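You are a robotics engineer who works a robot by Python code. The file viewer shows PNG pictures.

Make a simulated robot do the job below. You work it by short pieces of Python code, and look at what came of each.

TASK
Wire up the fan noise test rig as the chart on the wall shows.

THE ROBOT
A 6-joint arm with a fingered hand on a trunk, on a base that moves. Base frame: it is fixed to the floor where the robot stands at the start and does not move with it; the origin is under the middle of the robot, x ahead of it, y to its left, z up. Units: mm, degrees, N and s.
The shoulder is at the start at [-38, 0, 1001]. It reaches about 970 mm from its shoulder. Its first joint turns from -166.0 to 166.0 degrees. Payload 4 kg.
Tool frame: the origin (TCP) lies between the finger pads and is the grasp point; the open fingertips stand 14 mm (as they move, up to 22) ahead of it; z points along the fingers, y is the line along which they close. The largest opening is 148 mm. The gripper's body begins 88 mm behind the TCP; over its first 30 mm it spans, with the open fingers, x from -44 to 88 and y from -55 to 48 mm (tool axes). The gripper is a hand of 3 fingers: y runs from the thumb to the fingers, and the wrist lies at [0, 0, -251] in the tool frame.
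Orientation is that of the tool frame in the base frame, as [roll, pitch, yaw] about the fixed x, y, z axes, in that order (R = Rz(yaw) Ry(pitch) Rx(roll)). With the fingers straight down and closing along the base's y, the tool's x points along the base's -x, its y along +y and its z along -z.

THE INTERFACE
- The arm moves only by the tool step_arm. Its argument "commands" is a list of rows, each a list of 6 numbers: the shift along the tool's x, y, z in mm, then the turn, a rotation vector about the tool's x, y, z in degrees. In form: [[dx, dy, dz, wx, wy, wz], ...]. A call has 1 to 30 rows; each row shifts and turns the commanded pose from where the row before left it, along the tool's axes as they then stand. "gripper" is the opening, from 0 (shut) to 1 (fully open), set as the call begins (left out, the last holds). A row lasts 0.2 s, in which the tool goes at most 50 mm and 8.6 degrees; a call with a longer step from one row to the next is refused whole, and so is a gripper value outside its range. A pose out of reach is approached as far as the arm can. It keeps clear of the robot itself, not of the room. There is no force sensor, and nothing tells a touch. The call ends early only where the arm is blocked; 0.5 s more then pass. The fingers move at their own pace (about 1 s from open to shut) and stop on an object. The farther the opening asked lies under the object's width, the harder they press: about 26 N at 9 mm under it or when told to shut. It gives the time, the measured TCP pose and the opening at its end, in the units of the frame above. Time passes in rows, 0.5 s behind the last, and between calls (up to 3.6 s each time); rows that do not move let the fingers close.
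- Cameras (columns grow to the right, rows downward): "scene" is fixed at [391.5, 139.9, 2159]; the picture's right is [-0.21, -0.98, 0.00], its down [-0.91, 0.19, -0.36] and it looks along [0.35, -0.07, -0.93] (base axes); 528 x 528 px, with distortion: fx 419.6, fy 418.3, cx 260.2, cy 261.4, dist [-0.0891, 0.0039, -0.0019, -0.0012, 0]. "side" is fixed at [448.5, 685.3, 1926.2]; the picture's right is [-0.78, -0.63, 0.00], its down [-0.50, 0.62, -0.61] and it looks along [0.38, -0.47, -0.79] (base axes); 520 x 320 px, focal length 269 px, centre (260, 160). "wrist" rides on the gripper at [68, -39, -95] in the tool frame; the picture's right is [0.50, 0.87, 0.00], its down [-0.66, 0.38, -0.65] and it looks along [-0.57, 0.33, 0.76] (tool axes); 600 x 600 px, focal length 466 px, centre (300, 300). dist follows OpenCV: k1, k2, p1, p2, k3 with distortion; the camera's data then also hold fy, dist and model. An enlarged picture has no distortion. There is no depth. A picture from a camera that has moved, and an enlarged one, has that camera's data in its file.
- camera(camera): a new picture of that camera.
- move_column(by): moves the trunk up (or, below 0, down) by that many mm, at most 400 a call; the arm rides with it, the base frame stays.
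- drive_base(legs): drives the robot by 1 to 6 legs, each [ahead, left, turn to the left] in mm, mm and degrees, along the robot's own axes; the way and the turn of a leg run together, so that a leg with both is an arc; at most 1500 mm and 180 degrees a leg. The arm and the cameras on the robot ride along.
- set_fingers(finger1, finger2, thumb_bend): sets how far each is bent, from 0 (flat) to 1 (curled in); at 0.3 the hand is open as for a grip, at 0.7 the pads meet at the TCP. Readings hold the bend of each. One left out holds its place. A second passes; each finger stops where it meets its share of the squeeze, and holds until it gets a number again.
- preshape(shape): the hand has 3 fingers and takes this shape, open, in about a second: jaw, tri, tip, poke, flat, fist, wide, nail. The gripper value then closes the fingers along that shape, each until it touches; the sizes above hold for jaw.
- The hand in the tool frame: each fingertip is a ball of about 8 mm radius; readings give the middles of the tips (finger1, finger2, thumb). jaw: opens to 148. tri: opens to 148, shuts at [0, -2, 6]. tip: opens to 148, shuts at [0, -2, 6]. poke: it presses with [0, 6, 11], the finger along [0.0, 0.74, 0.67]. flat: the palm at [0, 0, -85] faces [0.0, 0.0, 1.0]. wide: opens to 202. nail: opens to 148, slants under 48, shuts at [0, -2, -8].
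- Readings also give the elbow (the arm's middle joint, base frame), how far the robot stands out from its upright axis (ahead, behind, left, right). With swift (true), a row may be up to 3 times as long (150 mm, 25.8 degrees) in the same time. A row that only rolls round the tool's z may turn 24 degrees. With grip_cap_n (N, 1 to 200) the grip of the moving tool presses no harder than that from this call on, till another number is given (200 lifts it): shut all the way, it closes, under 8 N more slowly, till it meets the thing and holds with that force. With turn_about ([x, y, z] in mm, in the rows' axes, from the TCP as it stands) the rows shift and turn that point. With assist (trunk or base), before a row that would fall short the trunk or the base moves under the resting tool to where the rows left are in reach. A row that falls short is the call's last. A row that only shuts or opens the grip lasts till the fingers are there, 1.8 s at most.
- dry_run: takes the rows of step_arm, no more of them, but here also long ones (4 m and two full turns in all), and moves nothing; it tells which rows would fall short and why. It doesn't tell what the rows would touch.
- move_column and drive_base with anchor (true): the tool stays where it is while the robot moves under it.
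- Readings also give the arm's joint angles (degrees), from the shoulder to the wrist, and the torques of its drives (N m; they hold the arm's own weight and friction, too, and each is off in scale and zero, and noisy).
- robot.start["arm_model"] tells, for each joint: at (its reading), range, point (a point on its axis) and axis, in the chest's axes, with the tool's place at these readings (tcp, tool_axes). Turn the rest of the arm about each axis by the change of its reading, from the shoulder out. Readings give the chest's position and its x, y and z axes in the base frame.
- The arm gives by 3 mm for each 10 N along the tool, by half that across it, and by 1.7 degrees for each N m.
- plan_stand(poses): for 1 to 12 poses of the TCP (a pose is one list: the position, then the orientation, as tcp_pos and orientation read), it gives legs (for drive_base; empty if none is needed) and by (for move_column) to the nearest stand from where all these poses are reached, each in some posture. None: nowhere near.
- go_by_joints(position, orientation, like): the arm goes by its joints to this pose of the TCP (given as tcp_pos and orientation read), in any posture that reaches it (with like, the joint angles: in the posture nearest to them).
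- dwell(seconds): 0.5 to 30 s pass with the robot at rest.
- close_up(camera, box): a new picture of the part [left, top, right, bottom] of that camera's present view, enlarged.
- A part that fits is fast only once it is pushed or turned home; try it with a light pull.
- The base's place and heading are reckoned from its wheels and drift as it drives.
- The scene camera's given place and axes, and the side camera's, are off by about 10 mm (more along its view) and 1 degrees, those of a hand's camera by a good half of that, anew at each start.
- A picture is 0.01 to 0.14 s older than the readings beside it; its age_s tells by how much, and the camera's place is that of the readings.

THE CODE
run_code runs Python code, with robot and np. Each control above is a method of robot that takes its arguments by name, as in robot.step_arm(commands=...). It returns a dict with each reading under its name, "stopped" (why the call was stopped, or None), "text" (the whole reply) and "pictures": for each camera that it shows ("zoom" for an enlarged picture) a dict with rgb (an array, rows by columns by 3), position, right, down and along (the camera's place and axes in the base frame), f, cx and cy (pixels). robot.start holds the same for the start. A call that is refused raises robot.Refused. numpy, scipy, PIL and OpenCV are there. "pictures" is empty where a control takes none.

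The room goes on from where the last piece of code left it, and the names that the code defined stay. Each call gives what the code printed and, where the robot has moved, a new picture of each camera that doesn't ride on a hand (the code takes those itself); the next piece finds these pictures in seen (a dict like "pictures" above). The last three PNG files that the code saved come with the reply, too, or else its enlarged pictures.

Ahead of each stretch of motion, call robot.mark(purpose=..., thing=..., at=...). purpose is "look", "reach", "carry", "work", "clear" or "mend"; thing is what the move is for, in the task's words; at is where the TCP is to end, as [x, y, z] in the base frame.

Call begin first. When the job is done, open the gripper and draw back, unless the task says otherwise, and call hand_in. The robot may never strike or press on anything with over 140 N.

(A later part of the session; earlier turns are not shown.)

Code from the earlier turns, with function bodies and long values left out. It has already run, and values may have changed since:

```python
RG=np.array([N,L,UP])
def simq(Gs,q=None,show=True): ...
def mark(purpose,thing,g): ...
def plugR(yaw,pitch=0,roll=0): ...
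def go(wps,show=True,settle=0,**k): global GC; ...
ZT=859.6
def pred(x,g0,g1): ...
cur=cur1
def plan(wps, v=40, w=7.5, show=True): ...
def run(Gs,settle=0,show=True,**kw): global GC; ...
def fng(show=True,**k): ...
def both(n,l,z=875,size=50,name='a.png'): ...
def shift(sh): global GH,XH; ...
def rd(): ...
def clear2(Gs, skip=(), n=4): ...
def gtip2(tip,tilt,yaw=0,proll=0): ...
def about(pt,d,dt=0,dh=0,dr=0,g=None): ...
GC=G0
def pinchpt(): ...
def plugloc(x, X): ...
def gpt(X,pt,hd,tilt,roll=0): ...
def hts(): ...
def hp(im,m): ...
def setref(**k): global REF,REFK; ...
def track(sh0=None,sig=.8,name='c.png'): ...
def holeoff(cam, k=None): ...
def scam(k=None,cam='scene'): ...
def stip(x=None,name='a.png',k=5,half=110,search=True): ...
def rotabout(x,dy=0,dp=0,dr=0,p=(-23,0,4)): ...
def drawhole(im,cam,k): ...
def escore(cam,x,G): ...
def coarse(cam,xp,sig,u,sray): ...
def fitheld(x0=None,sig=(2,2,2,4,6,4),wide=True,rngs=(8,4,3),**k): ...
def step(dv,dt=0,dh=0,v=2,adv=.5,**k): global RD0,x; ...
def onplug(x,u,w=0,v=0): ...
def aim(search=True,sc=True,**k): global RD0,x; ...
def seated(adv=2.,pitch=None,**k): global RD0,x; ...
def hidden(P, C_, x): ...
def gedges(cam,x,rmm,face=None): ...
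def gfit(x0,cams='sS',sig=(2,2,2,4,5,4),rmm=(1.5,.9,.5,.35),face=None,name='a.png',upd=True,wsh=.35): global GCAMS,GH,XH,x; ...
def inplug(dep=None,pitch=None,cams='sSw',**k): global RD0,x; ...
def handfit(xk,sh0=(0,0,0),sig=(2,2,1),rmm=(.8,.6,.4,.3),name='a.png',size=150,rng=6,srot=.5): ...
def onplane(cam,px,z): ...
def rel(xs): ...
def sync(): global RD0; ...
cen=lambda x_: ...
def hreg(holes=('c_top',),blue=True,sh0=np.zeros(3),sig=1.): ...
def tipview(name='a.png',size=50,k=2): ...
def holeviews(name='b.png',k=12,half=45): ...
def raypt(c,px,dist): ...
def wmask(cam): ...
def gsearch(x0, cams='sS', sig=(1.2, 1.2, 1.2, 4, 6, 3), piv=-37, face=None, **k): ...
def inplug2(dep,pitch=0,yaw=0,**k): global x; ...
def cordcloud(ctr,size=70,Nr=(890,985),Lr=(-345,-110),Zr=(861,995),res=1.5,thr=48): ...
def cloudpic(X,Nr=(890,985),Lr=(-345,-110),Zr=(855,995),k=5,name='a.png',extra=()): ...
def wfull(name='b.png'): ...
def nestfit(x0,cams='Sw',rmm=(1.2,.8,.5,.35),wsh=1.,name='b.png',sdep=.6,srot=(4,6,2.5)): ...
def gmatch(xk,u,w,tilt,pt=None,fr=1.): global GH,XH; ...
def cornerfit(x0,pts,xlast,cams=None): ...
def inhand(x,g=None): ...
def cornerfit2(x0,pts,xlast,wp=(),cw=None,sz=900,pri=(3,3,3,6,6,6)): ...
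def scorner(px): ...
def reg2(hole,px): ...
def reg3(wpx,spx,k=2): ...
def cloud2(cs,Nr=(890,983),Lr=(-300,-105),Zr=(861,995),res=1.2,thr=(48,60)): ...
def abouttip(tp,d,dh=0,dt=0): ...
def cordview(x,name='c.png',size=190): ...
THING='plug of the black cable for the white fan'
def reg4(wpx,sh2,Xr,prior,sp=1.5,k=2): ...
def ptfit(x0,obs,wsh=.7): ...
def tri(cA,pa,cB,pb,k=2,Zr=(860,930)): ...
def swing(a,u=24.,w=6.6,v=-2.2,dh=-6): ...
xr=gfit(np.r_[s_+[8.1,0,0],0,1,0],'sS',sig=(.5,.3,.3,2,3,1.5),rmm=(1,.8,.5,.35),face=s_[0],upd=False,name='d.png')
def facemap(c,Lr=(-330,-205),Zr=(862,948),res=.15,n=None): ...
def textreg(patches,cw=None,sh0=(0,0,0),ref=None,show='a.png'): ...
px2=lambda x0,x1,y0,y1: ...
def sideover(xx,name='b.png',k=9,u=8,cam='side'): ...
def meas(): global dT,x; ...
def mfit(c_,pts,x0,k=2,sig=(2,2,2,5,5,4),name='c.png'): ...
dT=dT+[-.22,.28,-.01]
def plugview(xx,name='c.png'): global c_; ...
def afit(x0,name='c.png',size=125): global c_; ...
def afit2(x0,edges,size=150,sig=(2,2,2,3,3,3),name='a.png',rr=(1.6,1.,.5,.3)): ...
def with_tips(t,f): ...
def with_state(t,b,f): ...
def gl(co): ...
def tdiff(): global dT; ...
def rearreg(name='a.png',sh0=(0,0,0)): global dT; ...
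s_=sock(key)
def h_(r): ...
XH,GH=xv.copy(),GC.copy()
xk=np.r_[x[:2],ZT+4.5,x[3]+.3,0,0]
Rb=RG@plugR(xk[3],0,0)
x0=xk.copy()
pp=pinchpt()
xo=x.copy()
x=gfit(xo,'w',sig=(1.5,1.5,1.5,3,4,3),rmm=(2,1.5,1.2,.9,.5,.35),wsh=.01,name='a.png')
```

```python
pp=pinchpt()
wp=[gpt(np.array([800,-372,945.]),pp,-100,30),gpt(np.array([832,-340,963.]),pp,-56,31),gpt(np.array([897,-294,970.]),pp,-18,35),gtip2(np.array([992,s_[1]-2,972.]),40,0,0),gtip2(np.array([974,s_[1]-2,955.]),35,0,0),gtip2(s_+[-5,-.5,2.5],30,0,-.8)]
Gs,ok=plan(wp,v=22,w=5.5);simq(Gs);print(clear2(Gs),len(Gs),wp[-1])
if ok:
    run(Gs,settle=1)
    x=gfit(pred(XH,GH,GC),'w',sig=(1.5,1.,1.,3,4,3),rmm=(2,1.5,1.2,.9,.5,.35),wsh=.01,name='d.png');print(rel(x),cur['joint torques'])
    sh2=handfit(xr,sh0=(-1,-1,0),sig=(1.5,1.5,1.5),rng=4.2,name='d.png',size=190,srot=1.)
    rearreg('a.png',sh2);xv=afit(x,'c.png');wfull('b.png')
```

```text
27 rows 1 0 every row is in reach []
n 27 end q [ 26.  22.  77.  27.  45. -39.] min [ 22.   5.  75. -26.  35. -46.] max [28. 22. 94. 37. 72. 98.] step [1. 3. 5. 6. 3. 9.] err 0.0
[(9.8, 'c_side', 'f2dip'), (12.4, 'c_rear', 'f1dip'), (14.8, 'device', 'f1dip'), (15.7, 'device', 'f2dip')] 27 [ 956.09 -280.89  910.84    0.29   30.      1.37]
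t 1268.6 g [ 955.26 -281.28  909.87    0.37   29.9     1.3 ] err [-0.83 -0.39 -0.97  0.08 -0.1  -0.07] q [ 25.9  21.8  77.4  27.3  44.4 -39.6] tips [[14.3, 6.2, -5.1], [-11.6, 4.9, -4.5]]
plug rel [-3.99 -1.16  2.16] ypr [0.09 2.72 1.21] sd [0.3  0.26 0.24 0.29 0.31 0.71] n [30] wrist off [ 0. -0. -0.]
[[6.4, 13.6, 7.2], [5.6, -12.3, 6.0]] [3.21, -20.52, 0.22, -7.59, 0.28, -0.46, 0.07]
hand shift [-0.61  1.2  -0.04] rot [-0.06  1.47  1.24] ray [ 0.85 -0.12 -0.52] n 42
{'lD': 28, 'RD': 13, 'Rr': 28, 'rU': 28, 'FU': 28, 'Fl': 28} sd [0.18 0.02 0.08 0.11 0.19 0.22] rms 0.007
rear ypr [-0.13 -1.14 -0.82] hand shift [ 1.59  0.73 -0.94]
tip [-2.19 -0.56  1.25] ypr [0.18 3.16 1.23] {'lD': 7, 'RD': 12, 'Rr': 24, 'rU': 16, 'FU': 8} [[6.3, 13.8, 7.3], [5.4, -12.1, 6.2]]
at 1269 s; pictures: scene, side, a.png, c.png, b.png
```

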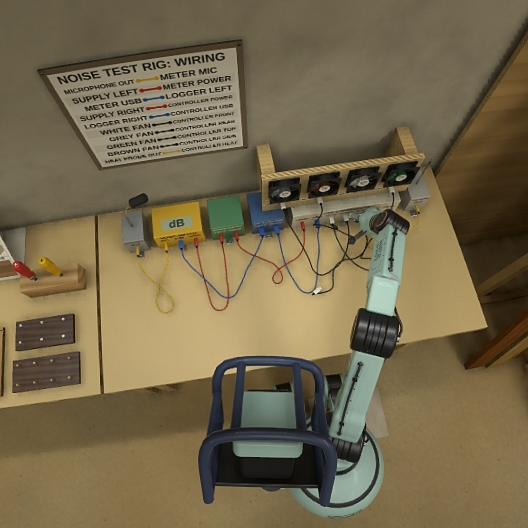

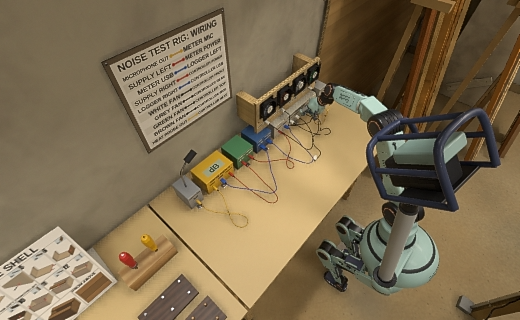

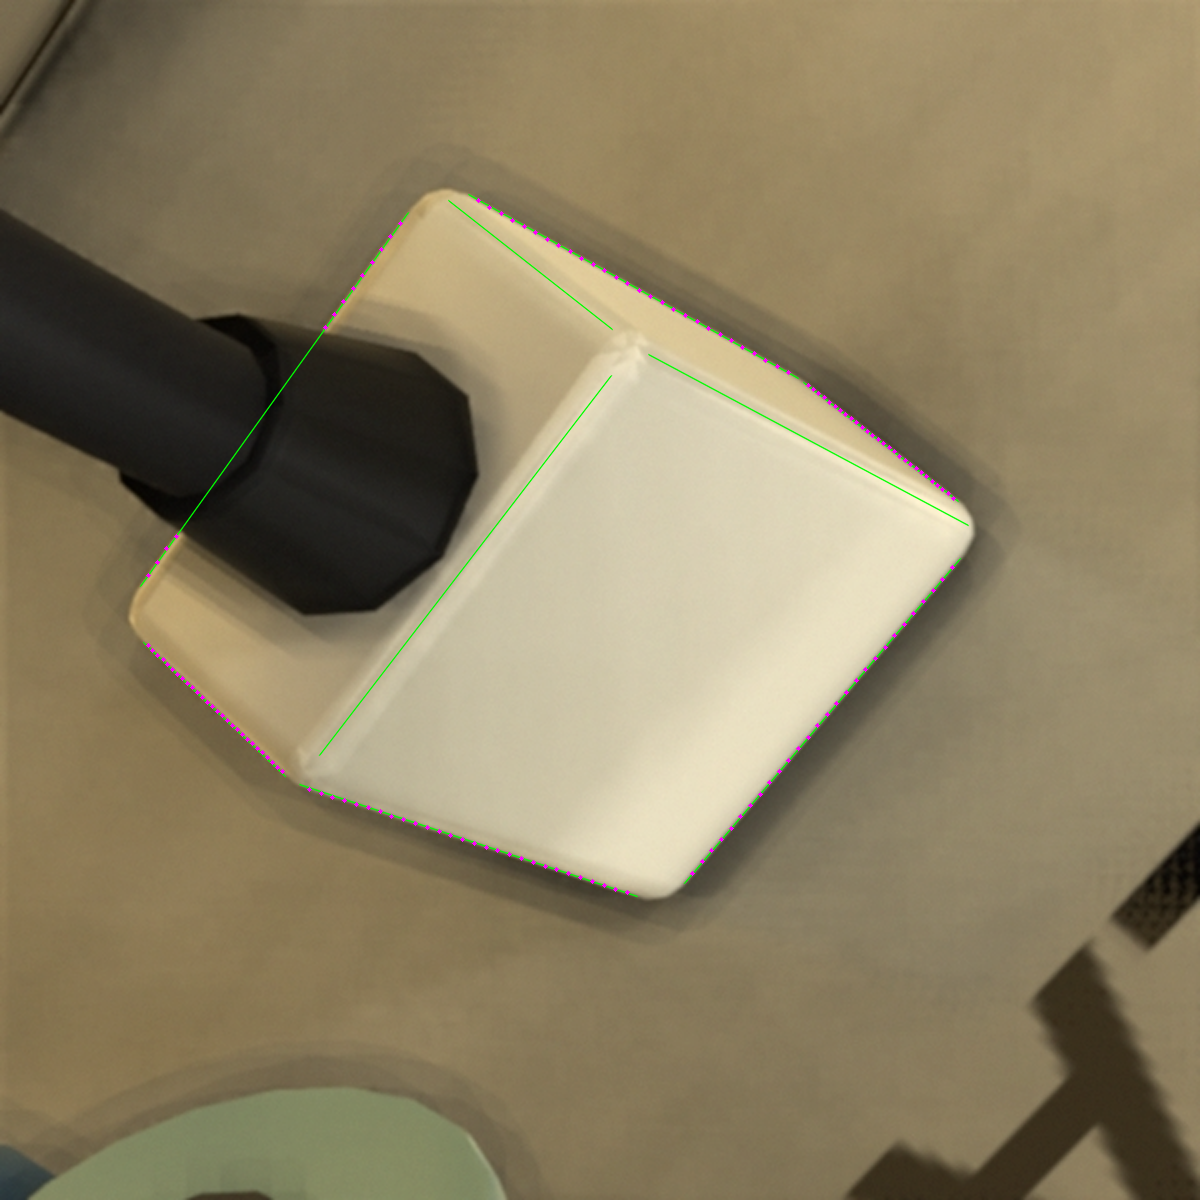

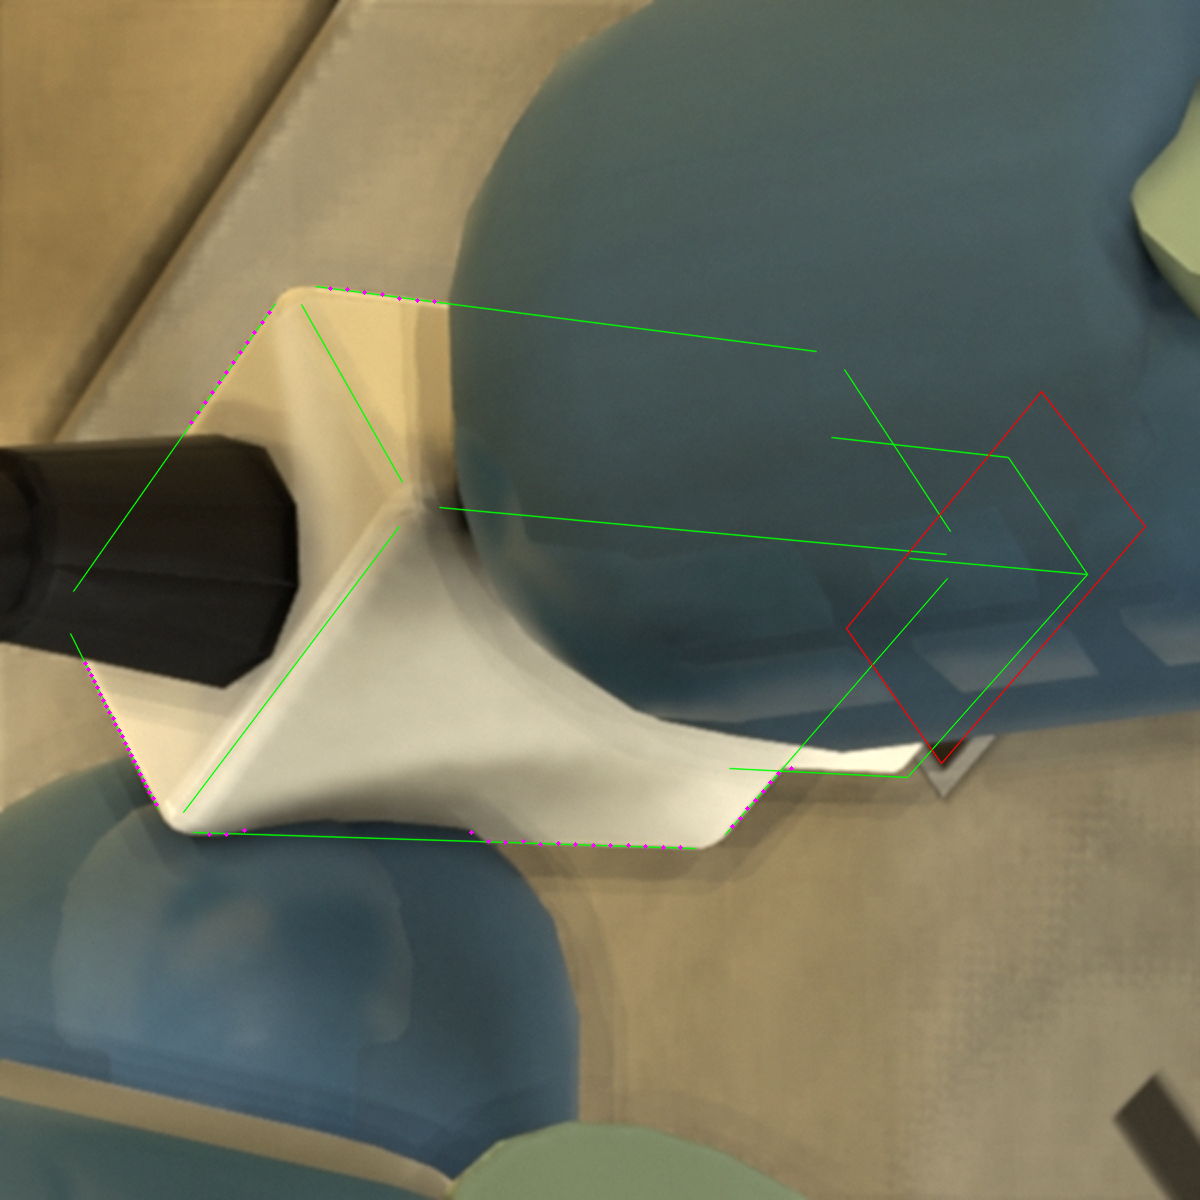

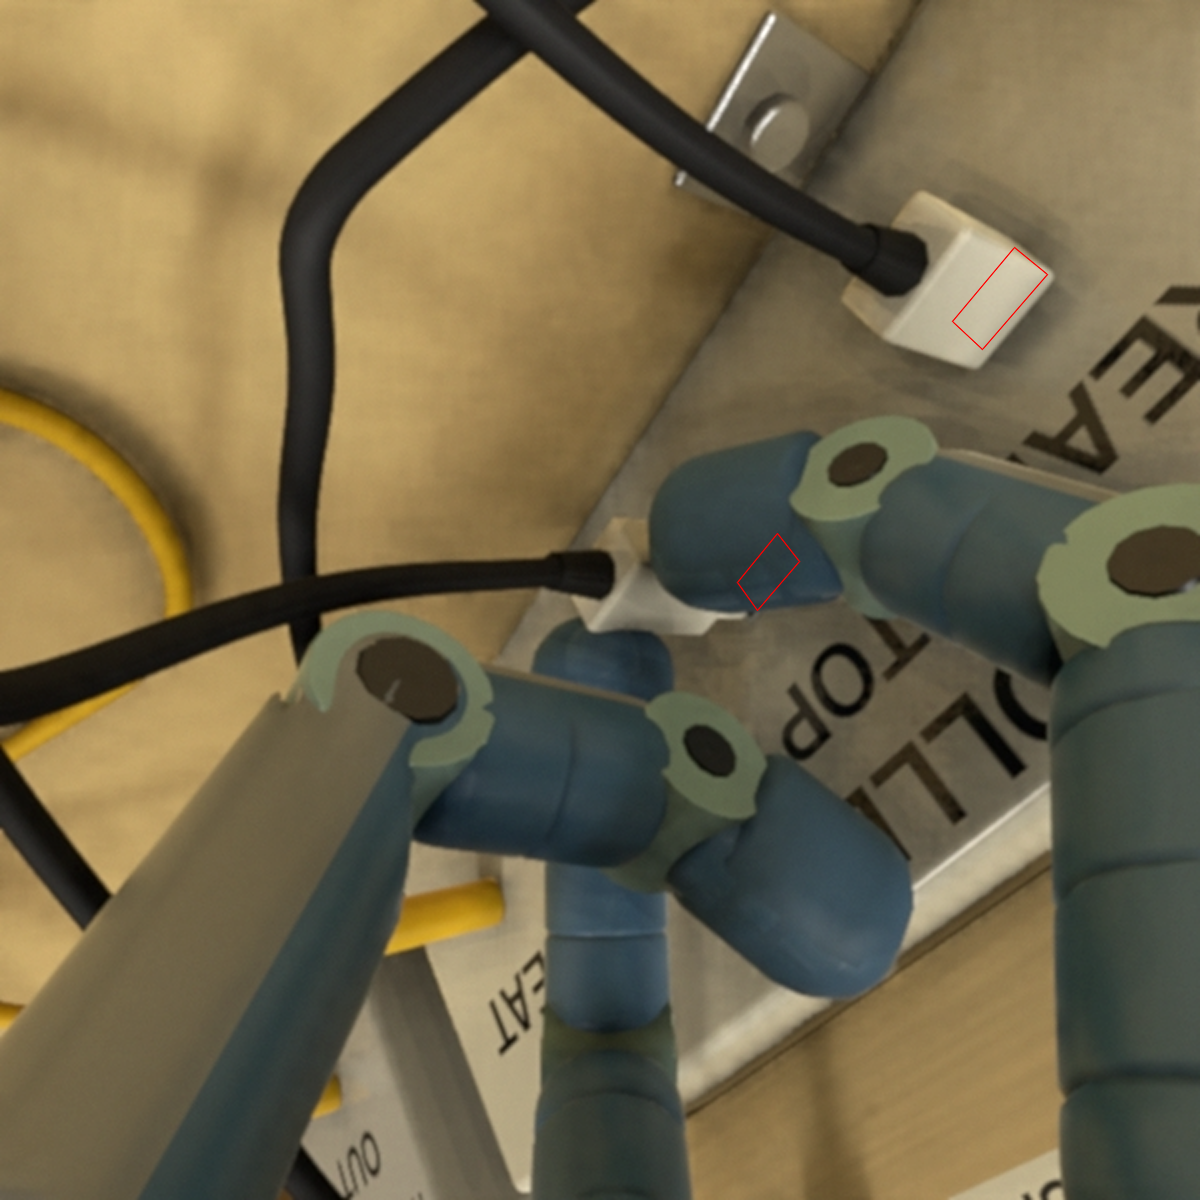

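```python
XH,GH=xv.copy(),GC.copy();shift(dT);RD0=rd()
g=gtip2(s_+[-.7,-.2,.25],27.2,0,-.8);print(g,pred(XH,GH,g)[3:],clear2([g])[:3])
go([g],cmd=True,v=3,w=2,settle=0)
rearreg('a.png');xv=afit(pred(XH,GH,GC),'c.png');tipview('b.png')
```

```text
[ 959.65 -279.35  910.1     0.03   27.2    -0.66] [ 0.    0.36 -0.8 ] [(9.5, 'c_rear', 'f1dip'), (10.7, 'device', 'f1dip'), (10.9, 'c_side', 'f2dip')]
t 1269.5 g [ 957.57 -282.22  911.53   -0.23   27.     -0.8 ] err [-2.08 -2.87  1.43 -0.26 -0.2  -0.14] q [ 24.6  22.8  74.2  20.6  47.1 -33.8] tips [[14.3, 6.2, -5.1], [-11.6, 4.9, -4.5]]
{'lD': 28, 'RD': 12, 'Rr': 28, 'rU': 28, 'FU': 28, 'Fl': 28} sd [0.17 0.03 0.08 0.11 0.21 0.24] rms 0.008
rear ypr [ 0.11 -0.91 -0.74] hand shift [-0.02 -1.23  0.74]
tip [-0.69 -1.47  0.95] ypr [-0.01  0.38 -0.95] {'lD': 7, 'RD': 13, 'Rr': 24, 'rU': 13, 'FU': 9} [[6.2, 13.8, 7.4], [5.4, -12.1, 6.2]]
at 1269 s; pictures: scene, side, a.png, c.png, b.png
```

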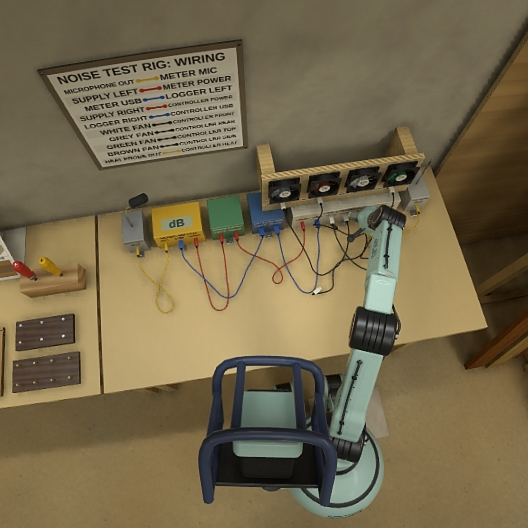

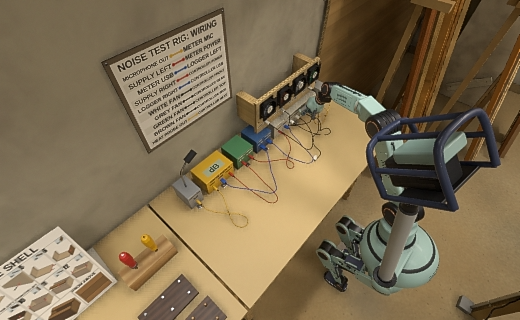

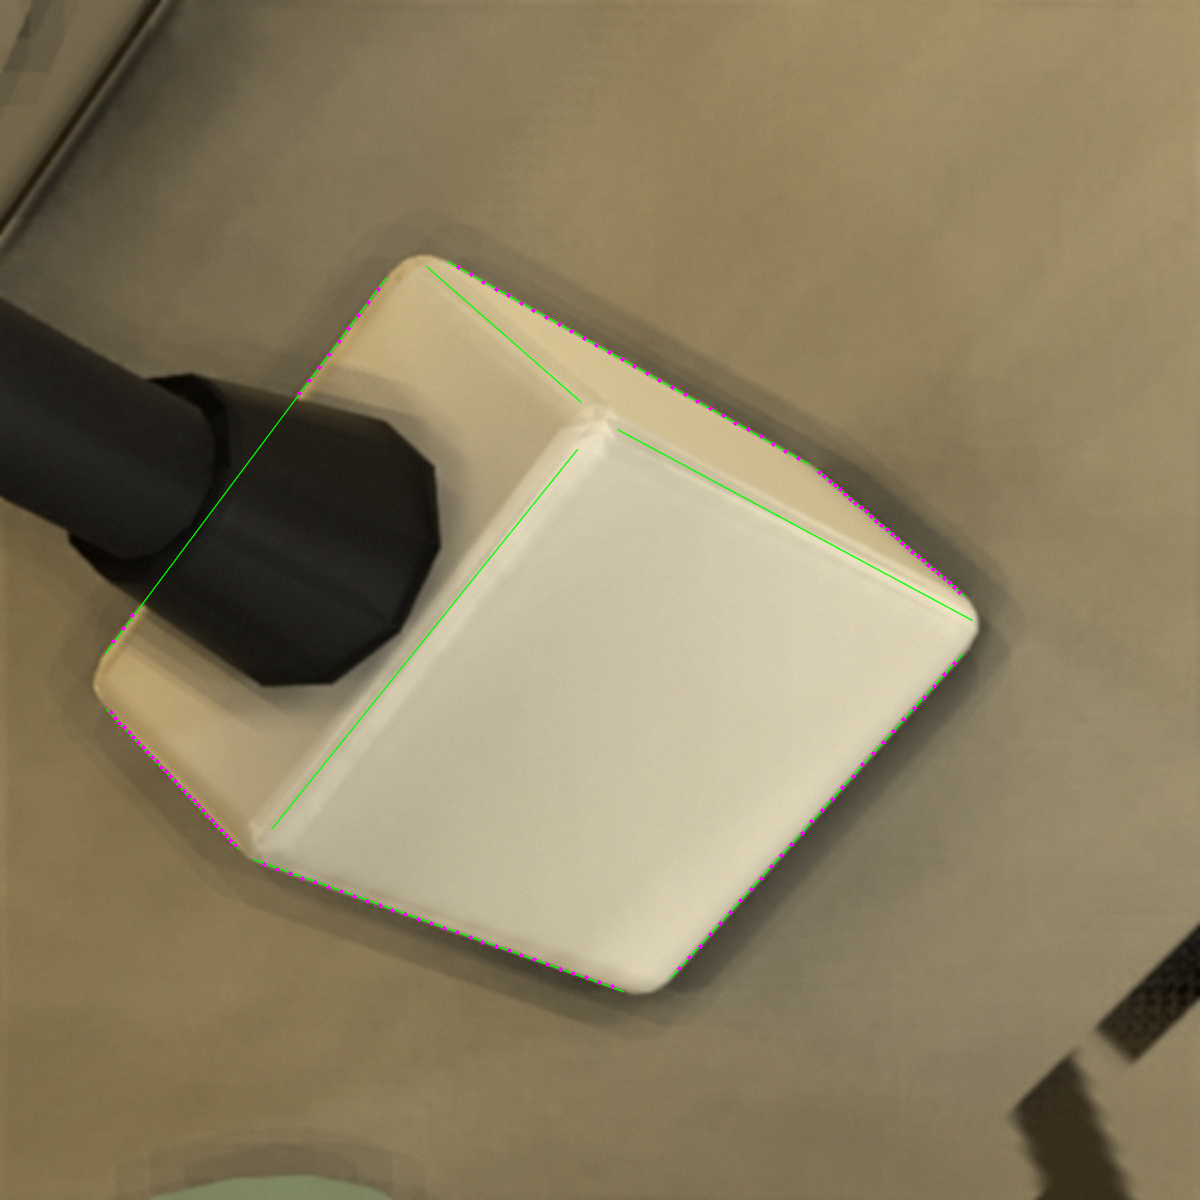

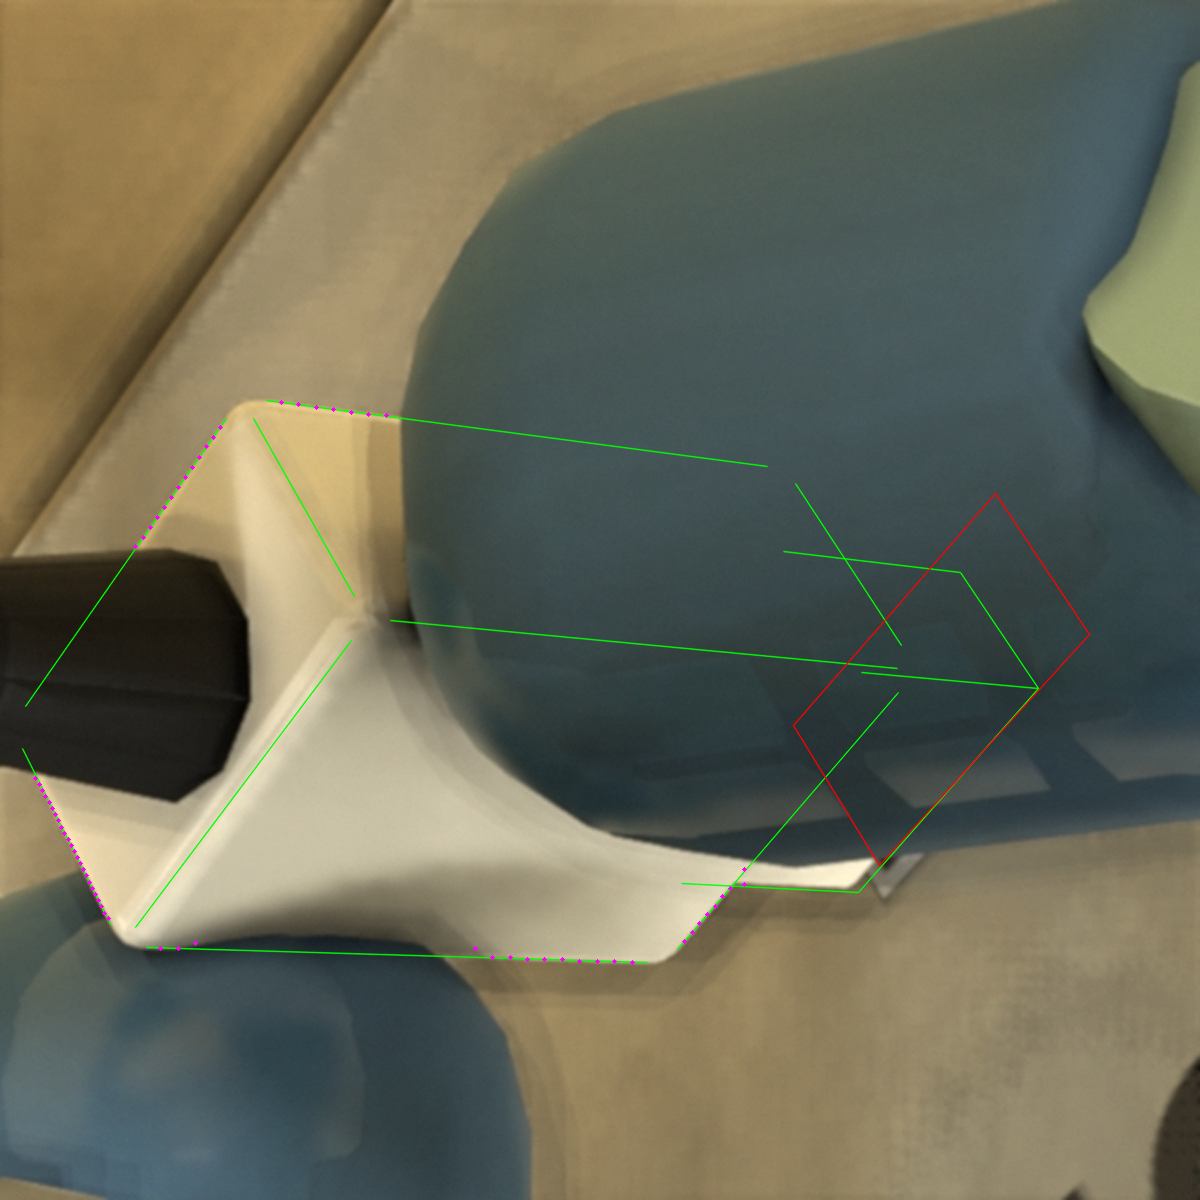

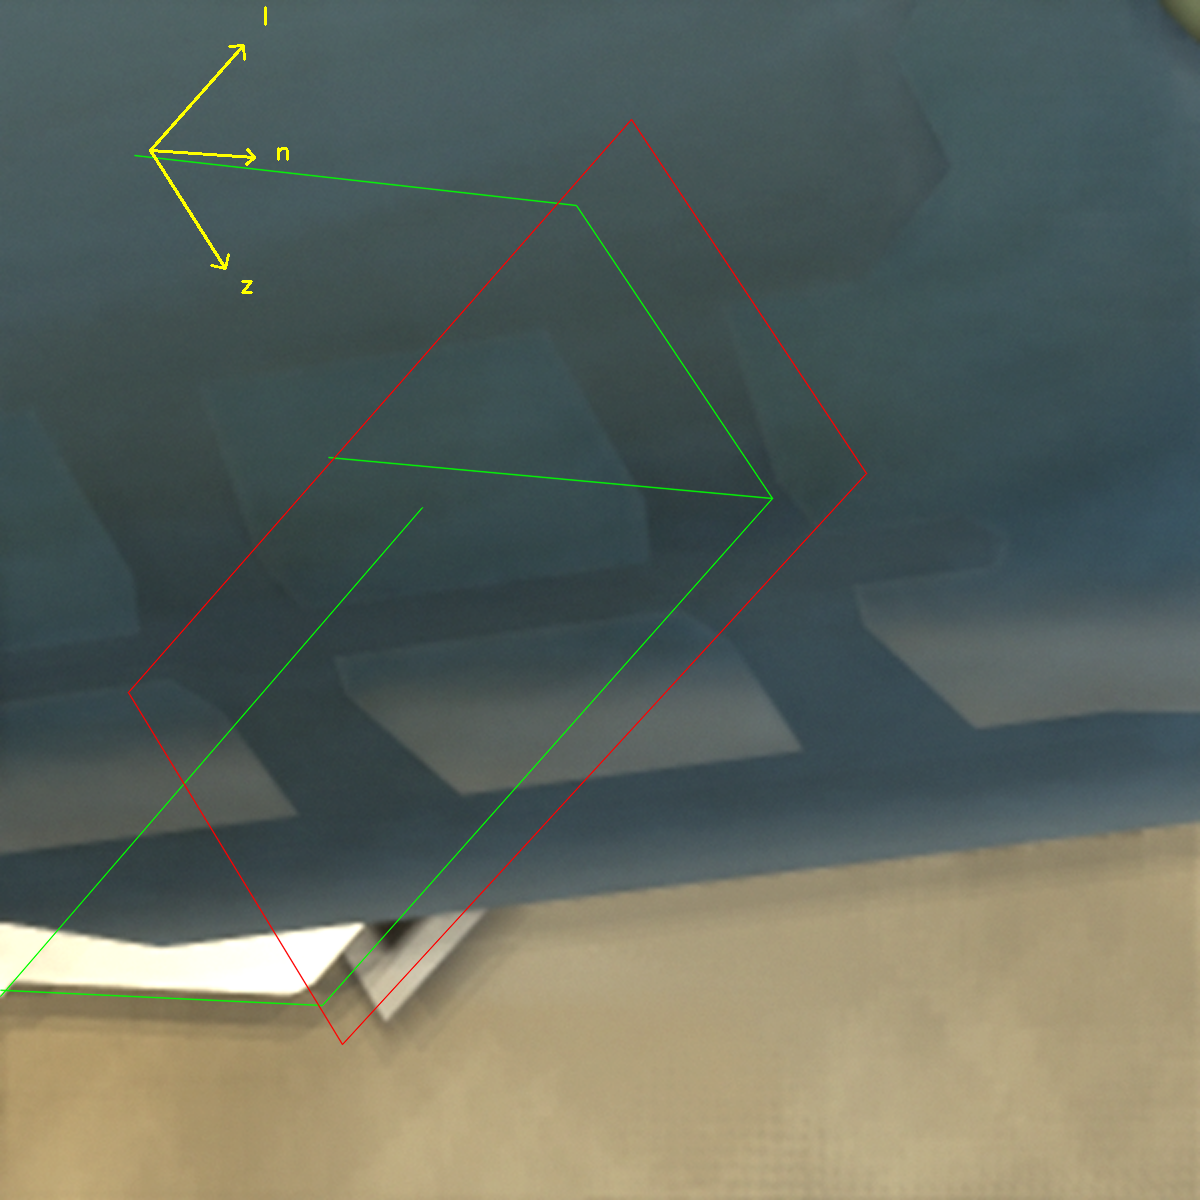

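```python
XH,GH=xv.copy(),GC.copy();shift(dT);RD0=rd();mark('work',THING,GC+[6,1,-.5,0,0,0])
run(np.array([GC+[.2,.8,-.45,0,0,0],GC+[.9,.95,-.55,0,0,0]]),settle=0)
rearreg('a.png');xv=afit(pred(XH,GH,GC),'c.png');tipview('b.png')
```

```text
t 1270.2 g [ 958.95 -280.24  910.54   -0.13   27.1    -0.8 ] err [-1.58 -0.61  0.25 -0.16 -0.1  -0.14] q [ 24.4  22.8  74.3  20.4  46.9 -33.6] tips [[14.3, 6.2, -5.1], [-11.6, 4.9, -4.5]]
{'lD': 28, 'RD': 12, 'Rr': 28, 'rU': 28, 'FU': 28, 'Fl': 28} sd [0.17 0.03 0.08 0.12 0.2  0.24] rms 0.007
rear ypr [ 0.09 -0.98 -0.73] hand shift [-0.07  0.5  -0.36]
tip [ 0.11 -0.03  0.16] ypr [-0.07  0.7  -1.03] {'lD': 7, 'RD': 12, 'Rr': 24, 'rU': 13, 'FU': 8} [[6.3, 13.8, 7.5], [5.4, -12.1, 6.2]]
at 1270 s; pictures: scene, side, a.png, c.png, b.png
```

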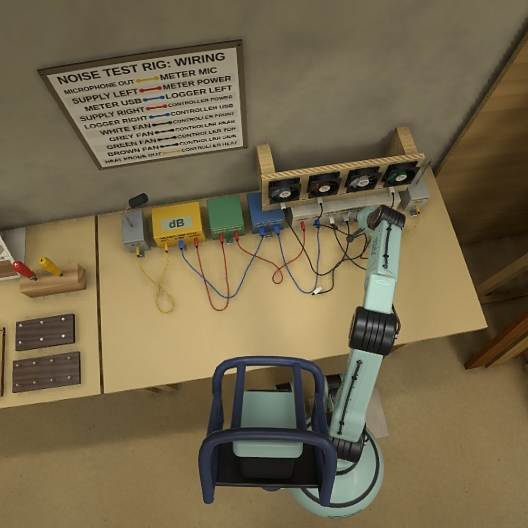

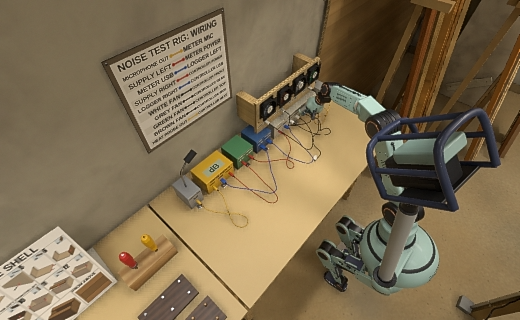

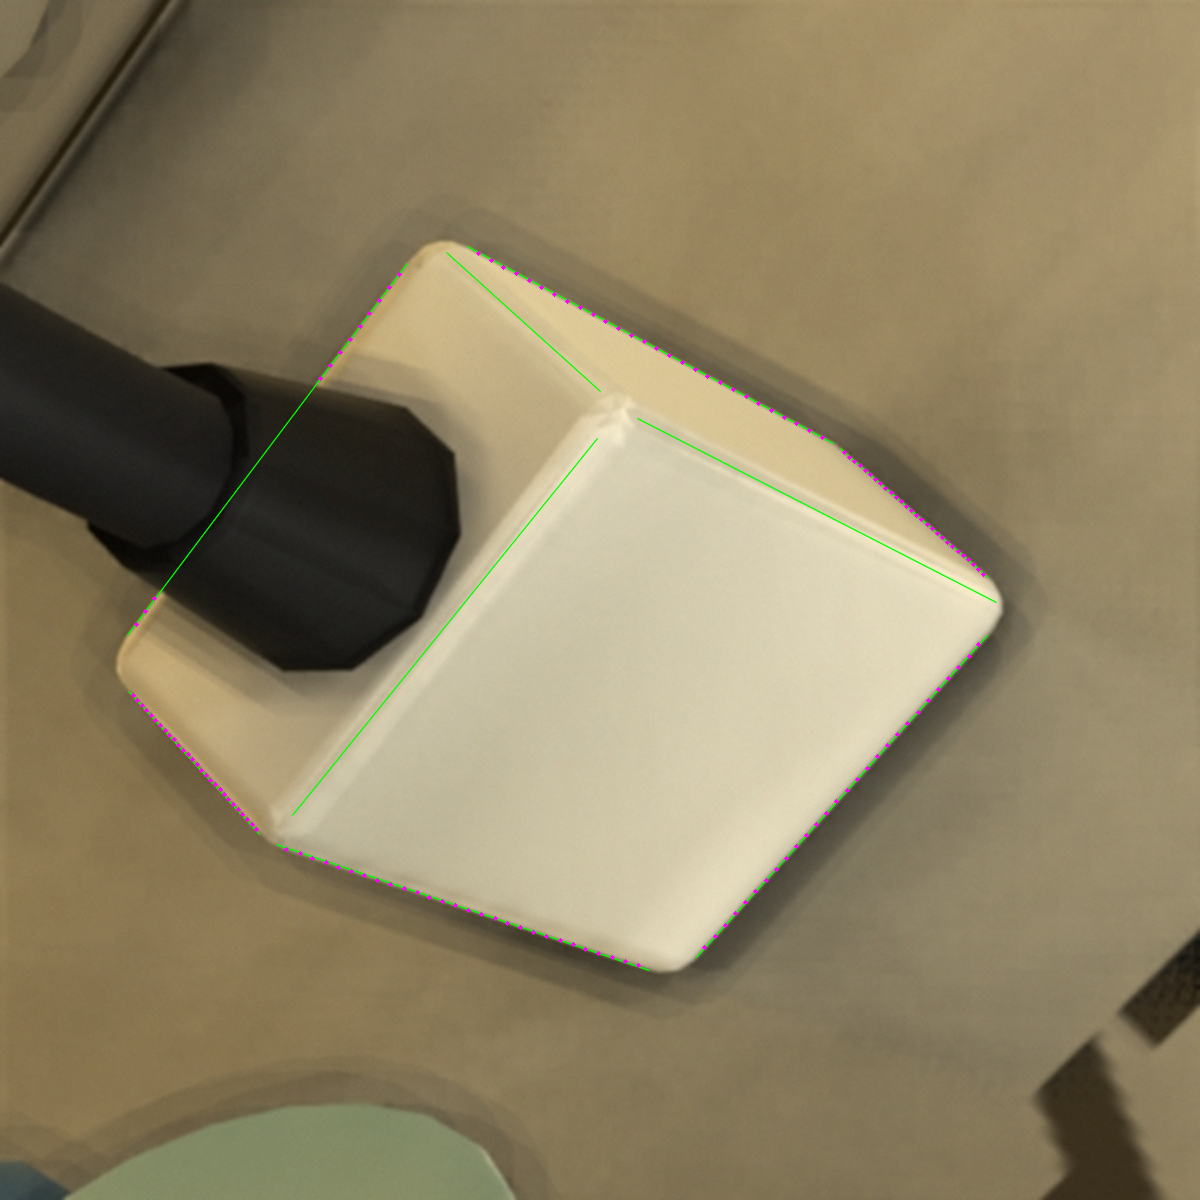

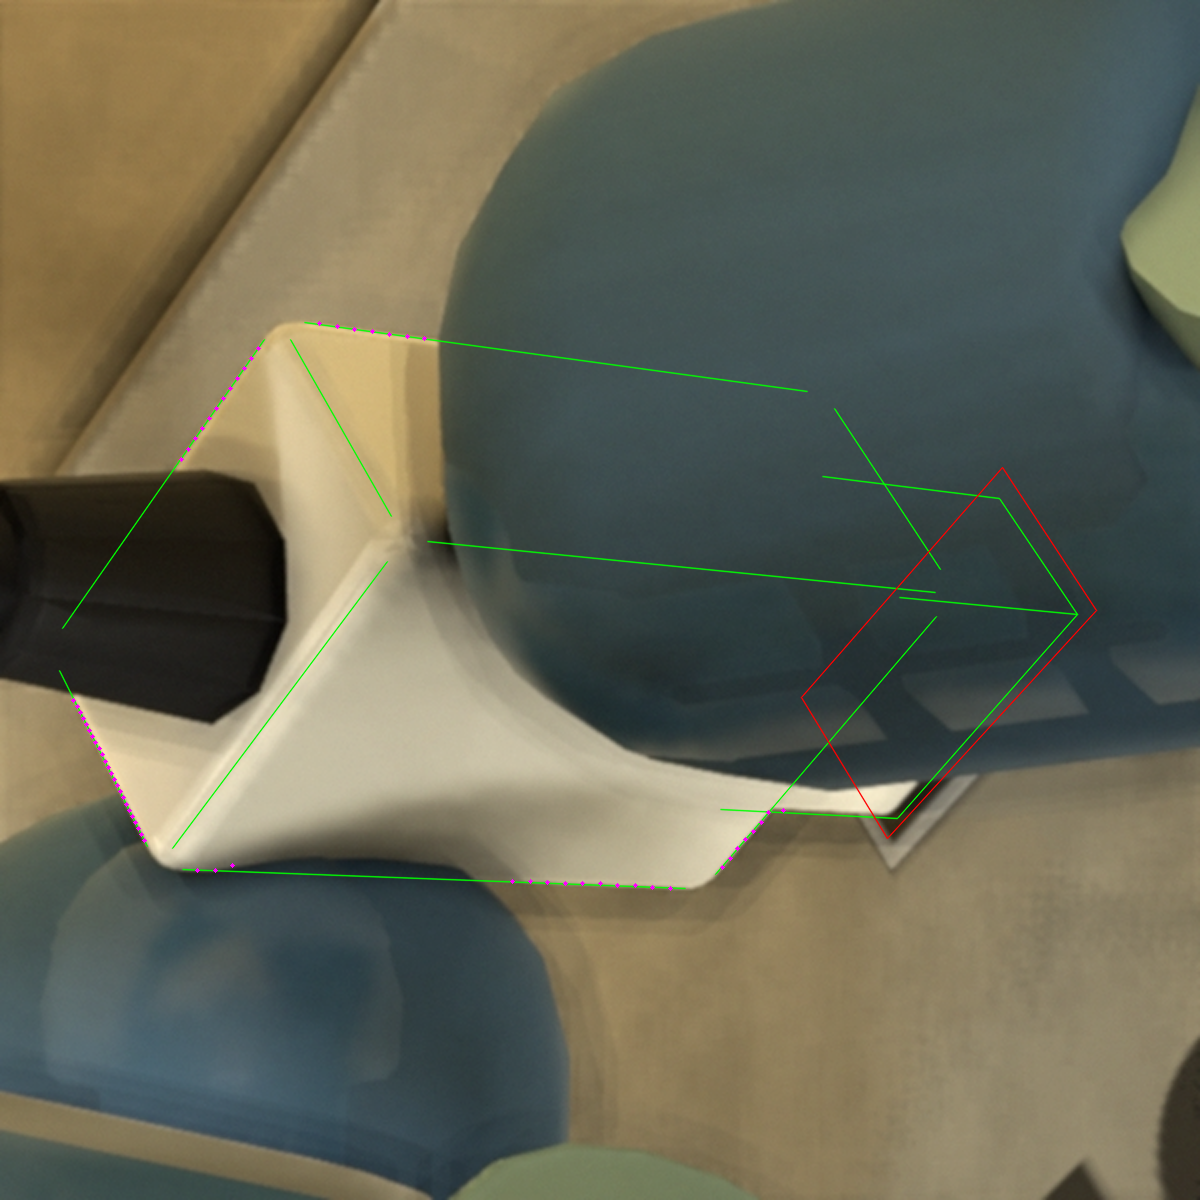

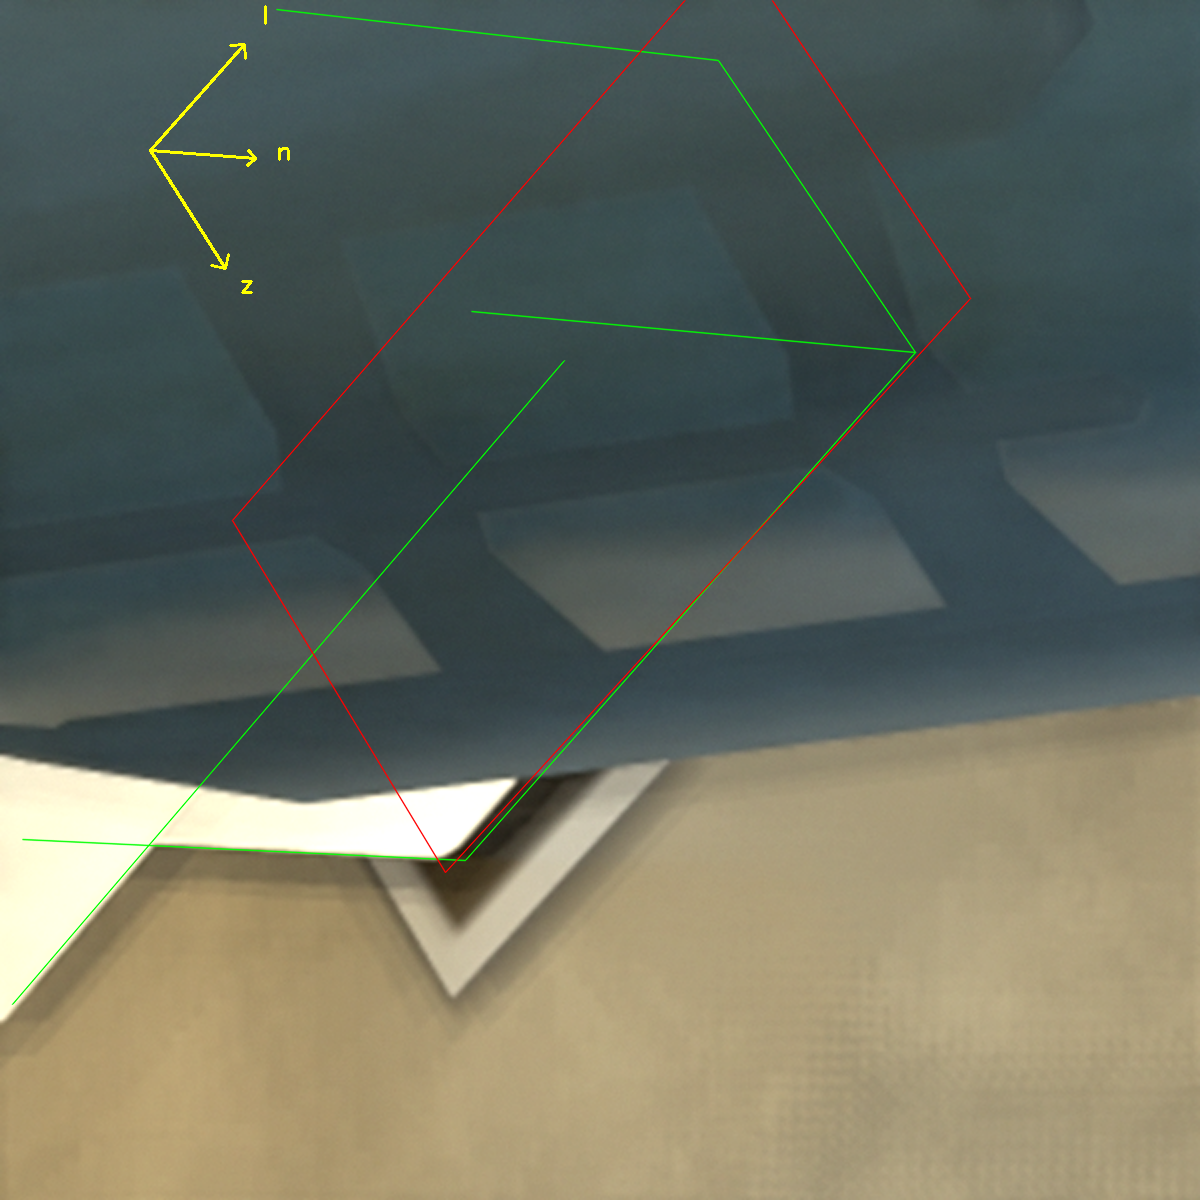

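```python
XH,GH=xv.copy(),GC.copy();shift(dT);RD0=rd();G0=GC.copy()
run(np.array([G0+np.r_[d_,0,0,0] for d_ in ((1.,-.05,.05),(2.2,-.1,.15),(3.4,-.1,.25),(4.6,-.1,.35))]),settle=0)
x0=np.r_[s_+[1.9,-.1,.25],0,1,-1]
rearreg('a.png');xv=afit(x0-np.r_[dT,0,0,0],'c.png',size=135);tipview('b.png');print(clear2([GC+np.r_[dT,0,0,0]]),cur['joint torques'])
```

```text
t 1271.2 g [ 961.34 -281.42  911.13   -0.23   27.     -0.8 ] err [-3.73 -2.18  0.85 -0.26 -0.2  -0.14] q [ 24.3  23.4  73.3  20.2  47.4 -33.3] tips [[14.3, 4.5, -4.9], [-12.3, 3.5, -5.0]]
{'lD': 28, 'RD': 12, 'Rr': 28, 'rU': 28, 'FU': 28, 'Fl': 28} sd [0.17 0.03 0.08 0.12 0.21 0.24] rms 0.007
rear ypr [ 0.08 -0.98 -0.7 ] hand shift [-1.76 -0.5  -0.14]
tip [ 1.58 -0.14  0.23] ypr [ 1.14  1.13 -1.58] {'lD': 8, 'RD': 12, 'Rr': 24, 'rU': 16, 'FU': 8} [[6.6, 13.7, 7.0], [5.1, -12.8, 6.2]]
[(8.0, 'device', 'thtip'), (8.6, 'device', 'f1dip'), (9.3, 'c_rear', 'f1dip'), (9.4, 'device', 'f2dip')] [2.64, -20.38, 0.38, -8.3, 0.37, -0.81, 0.05]
at 1271 s; pictures: scene, side, a.png, c.png, b.png
```

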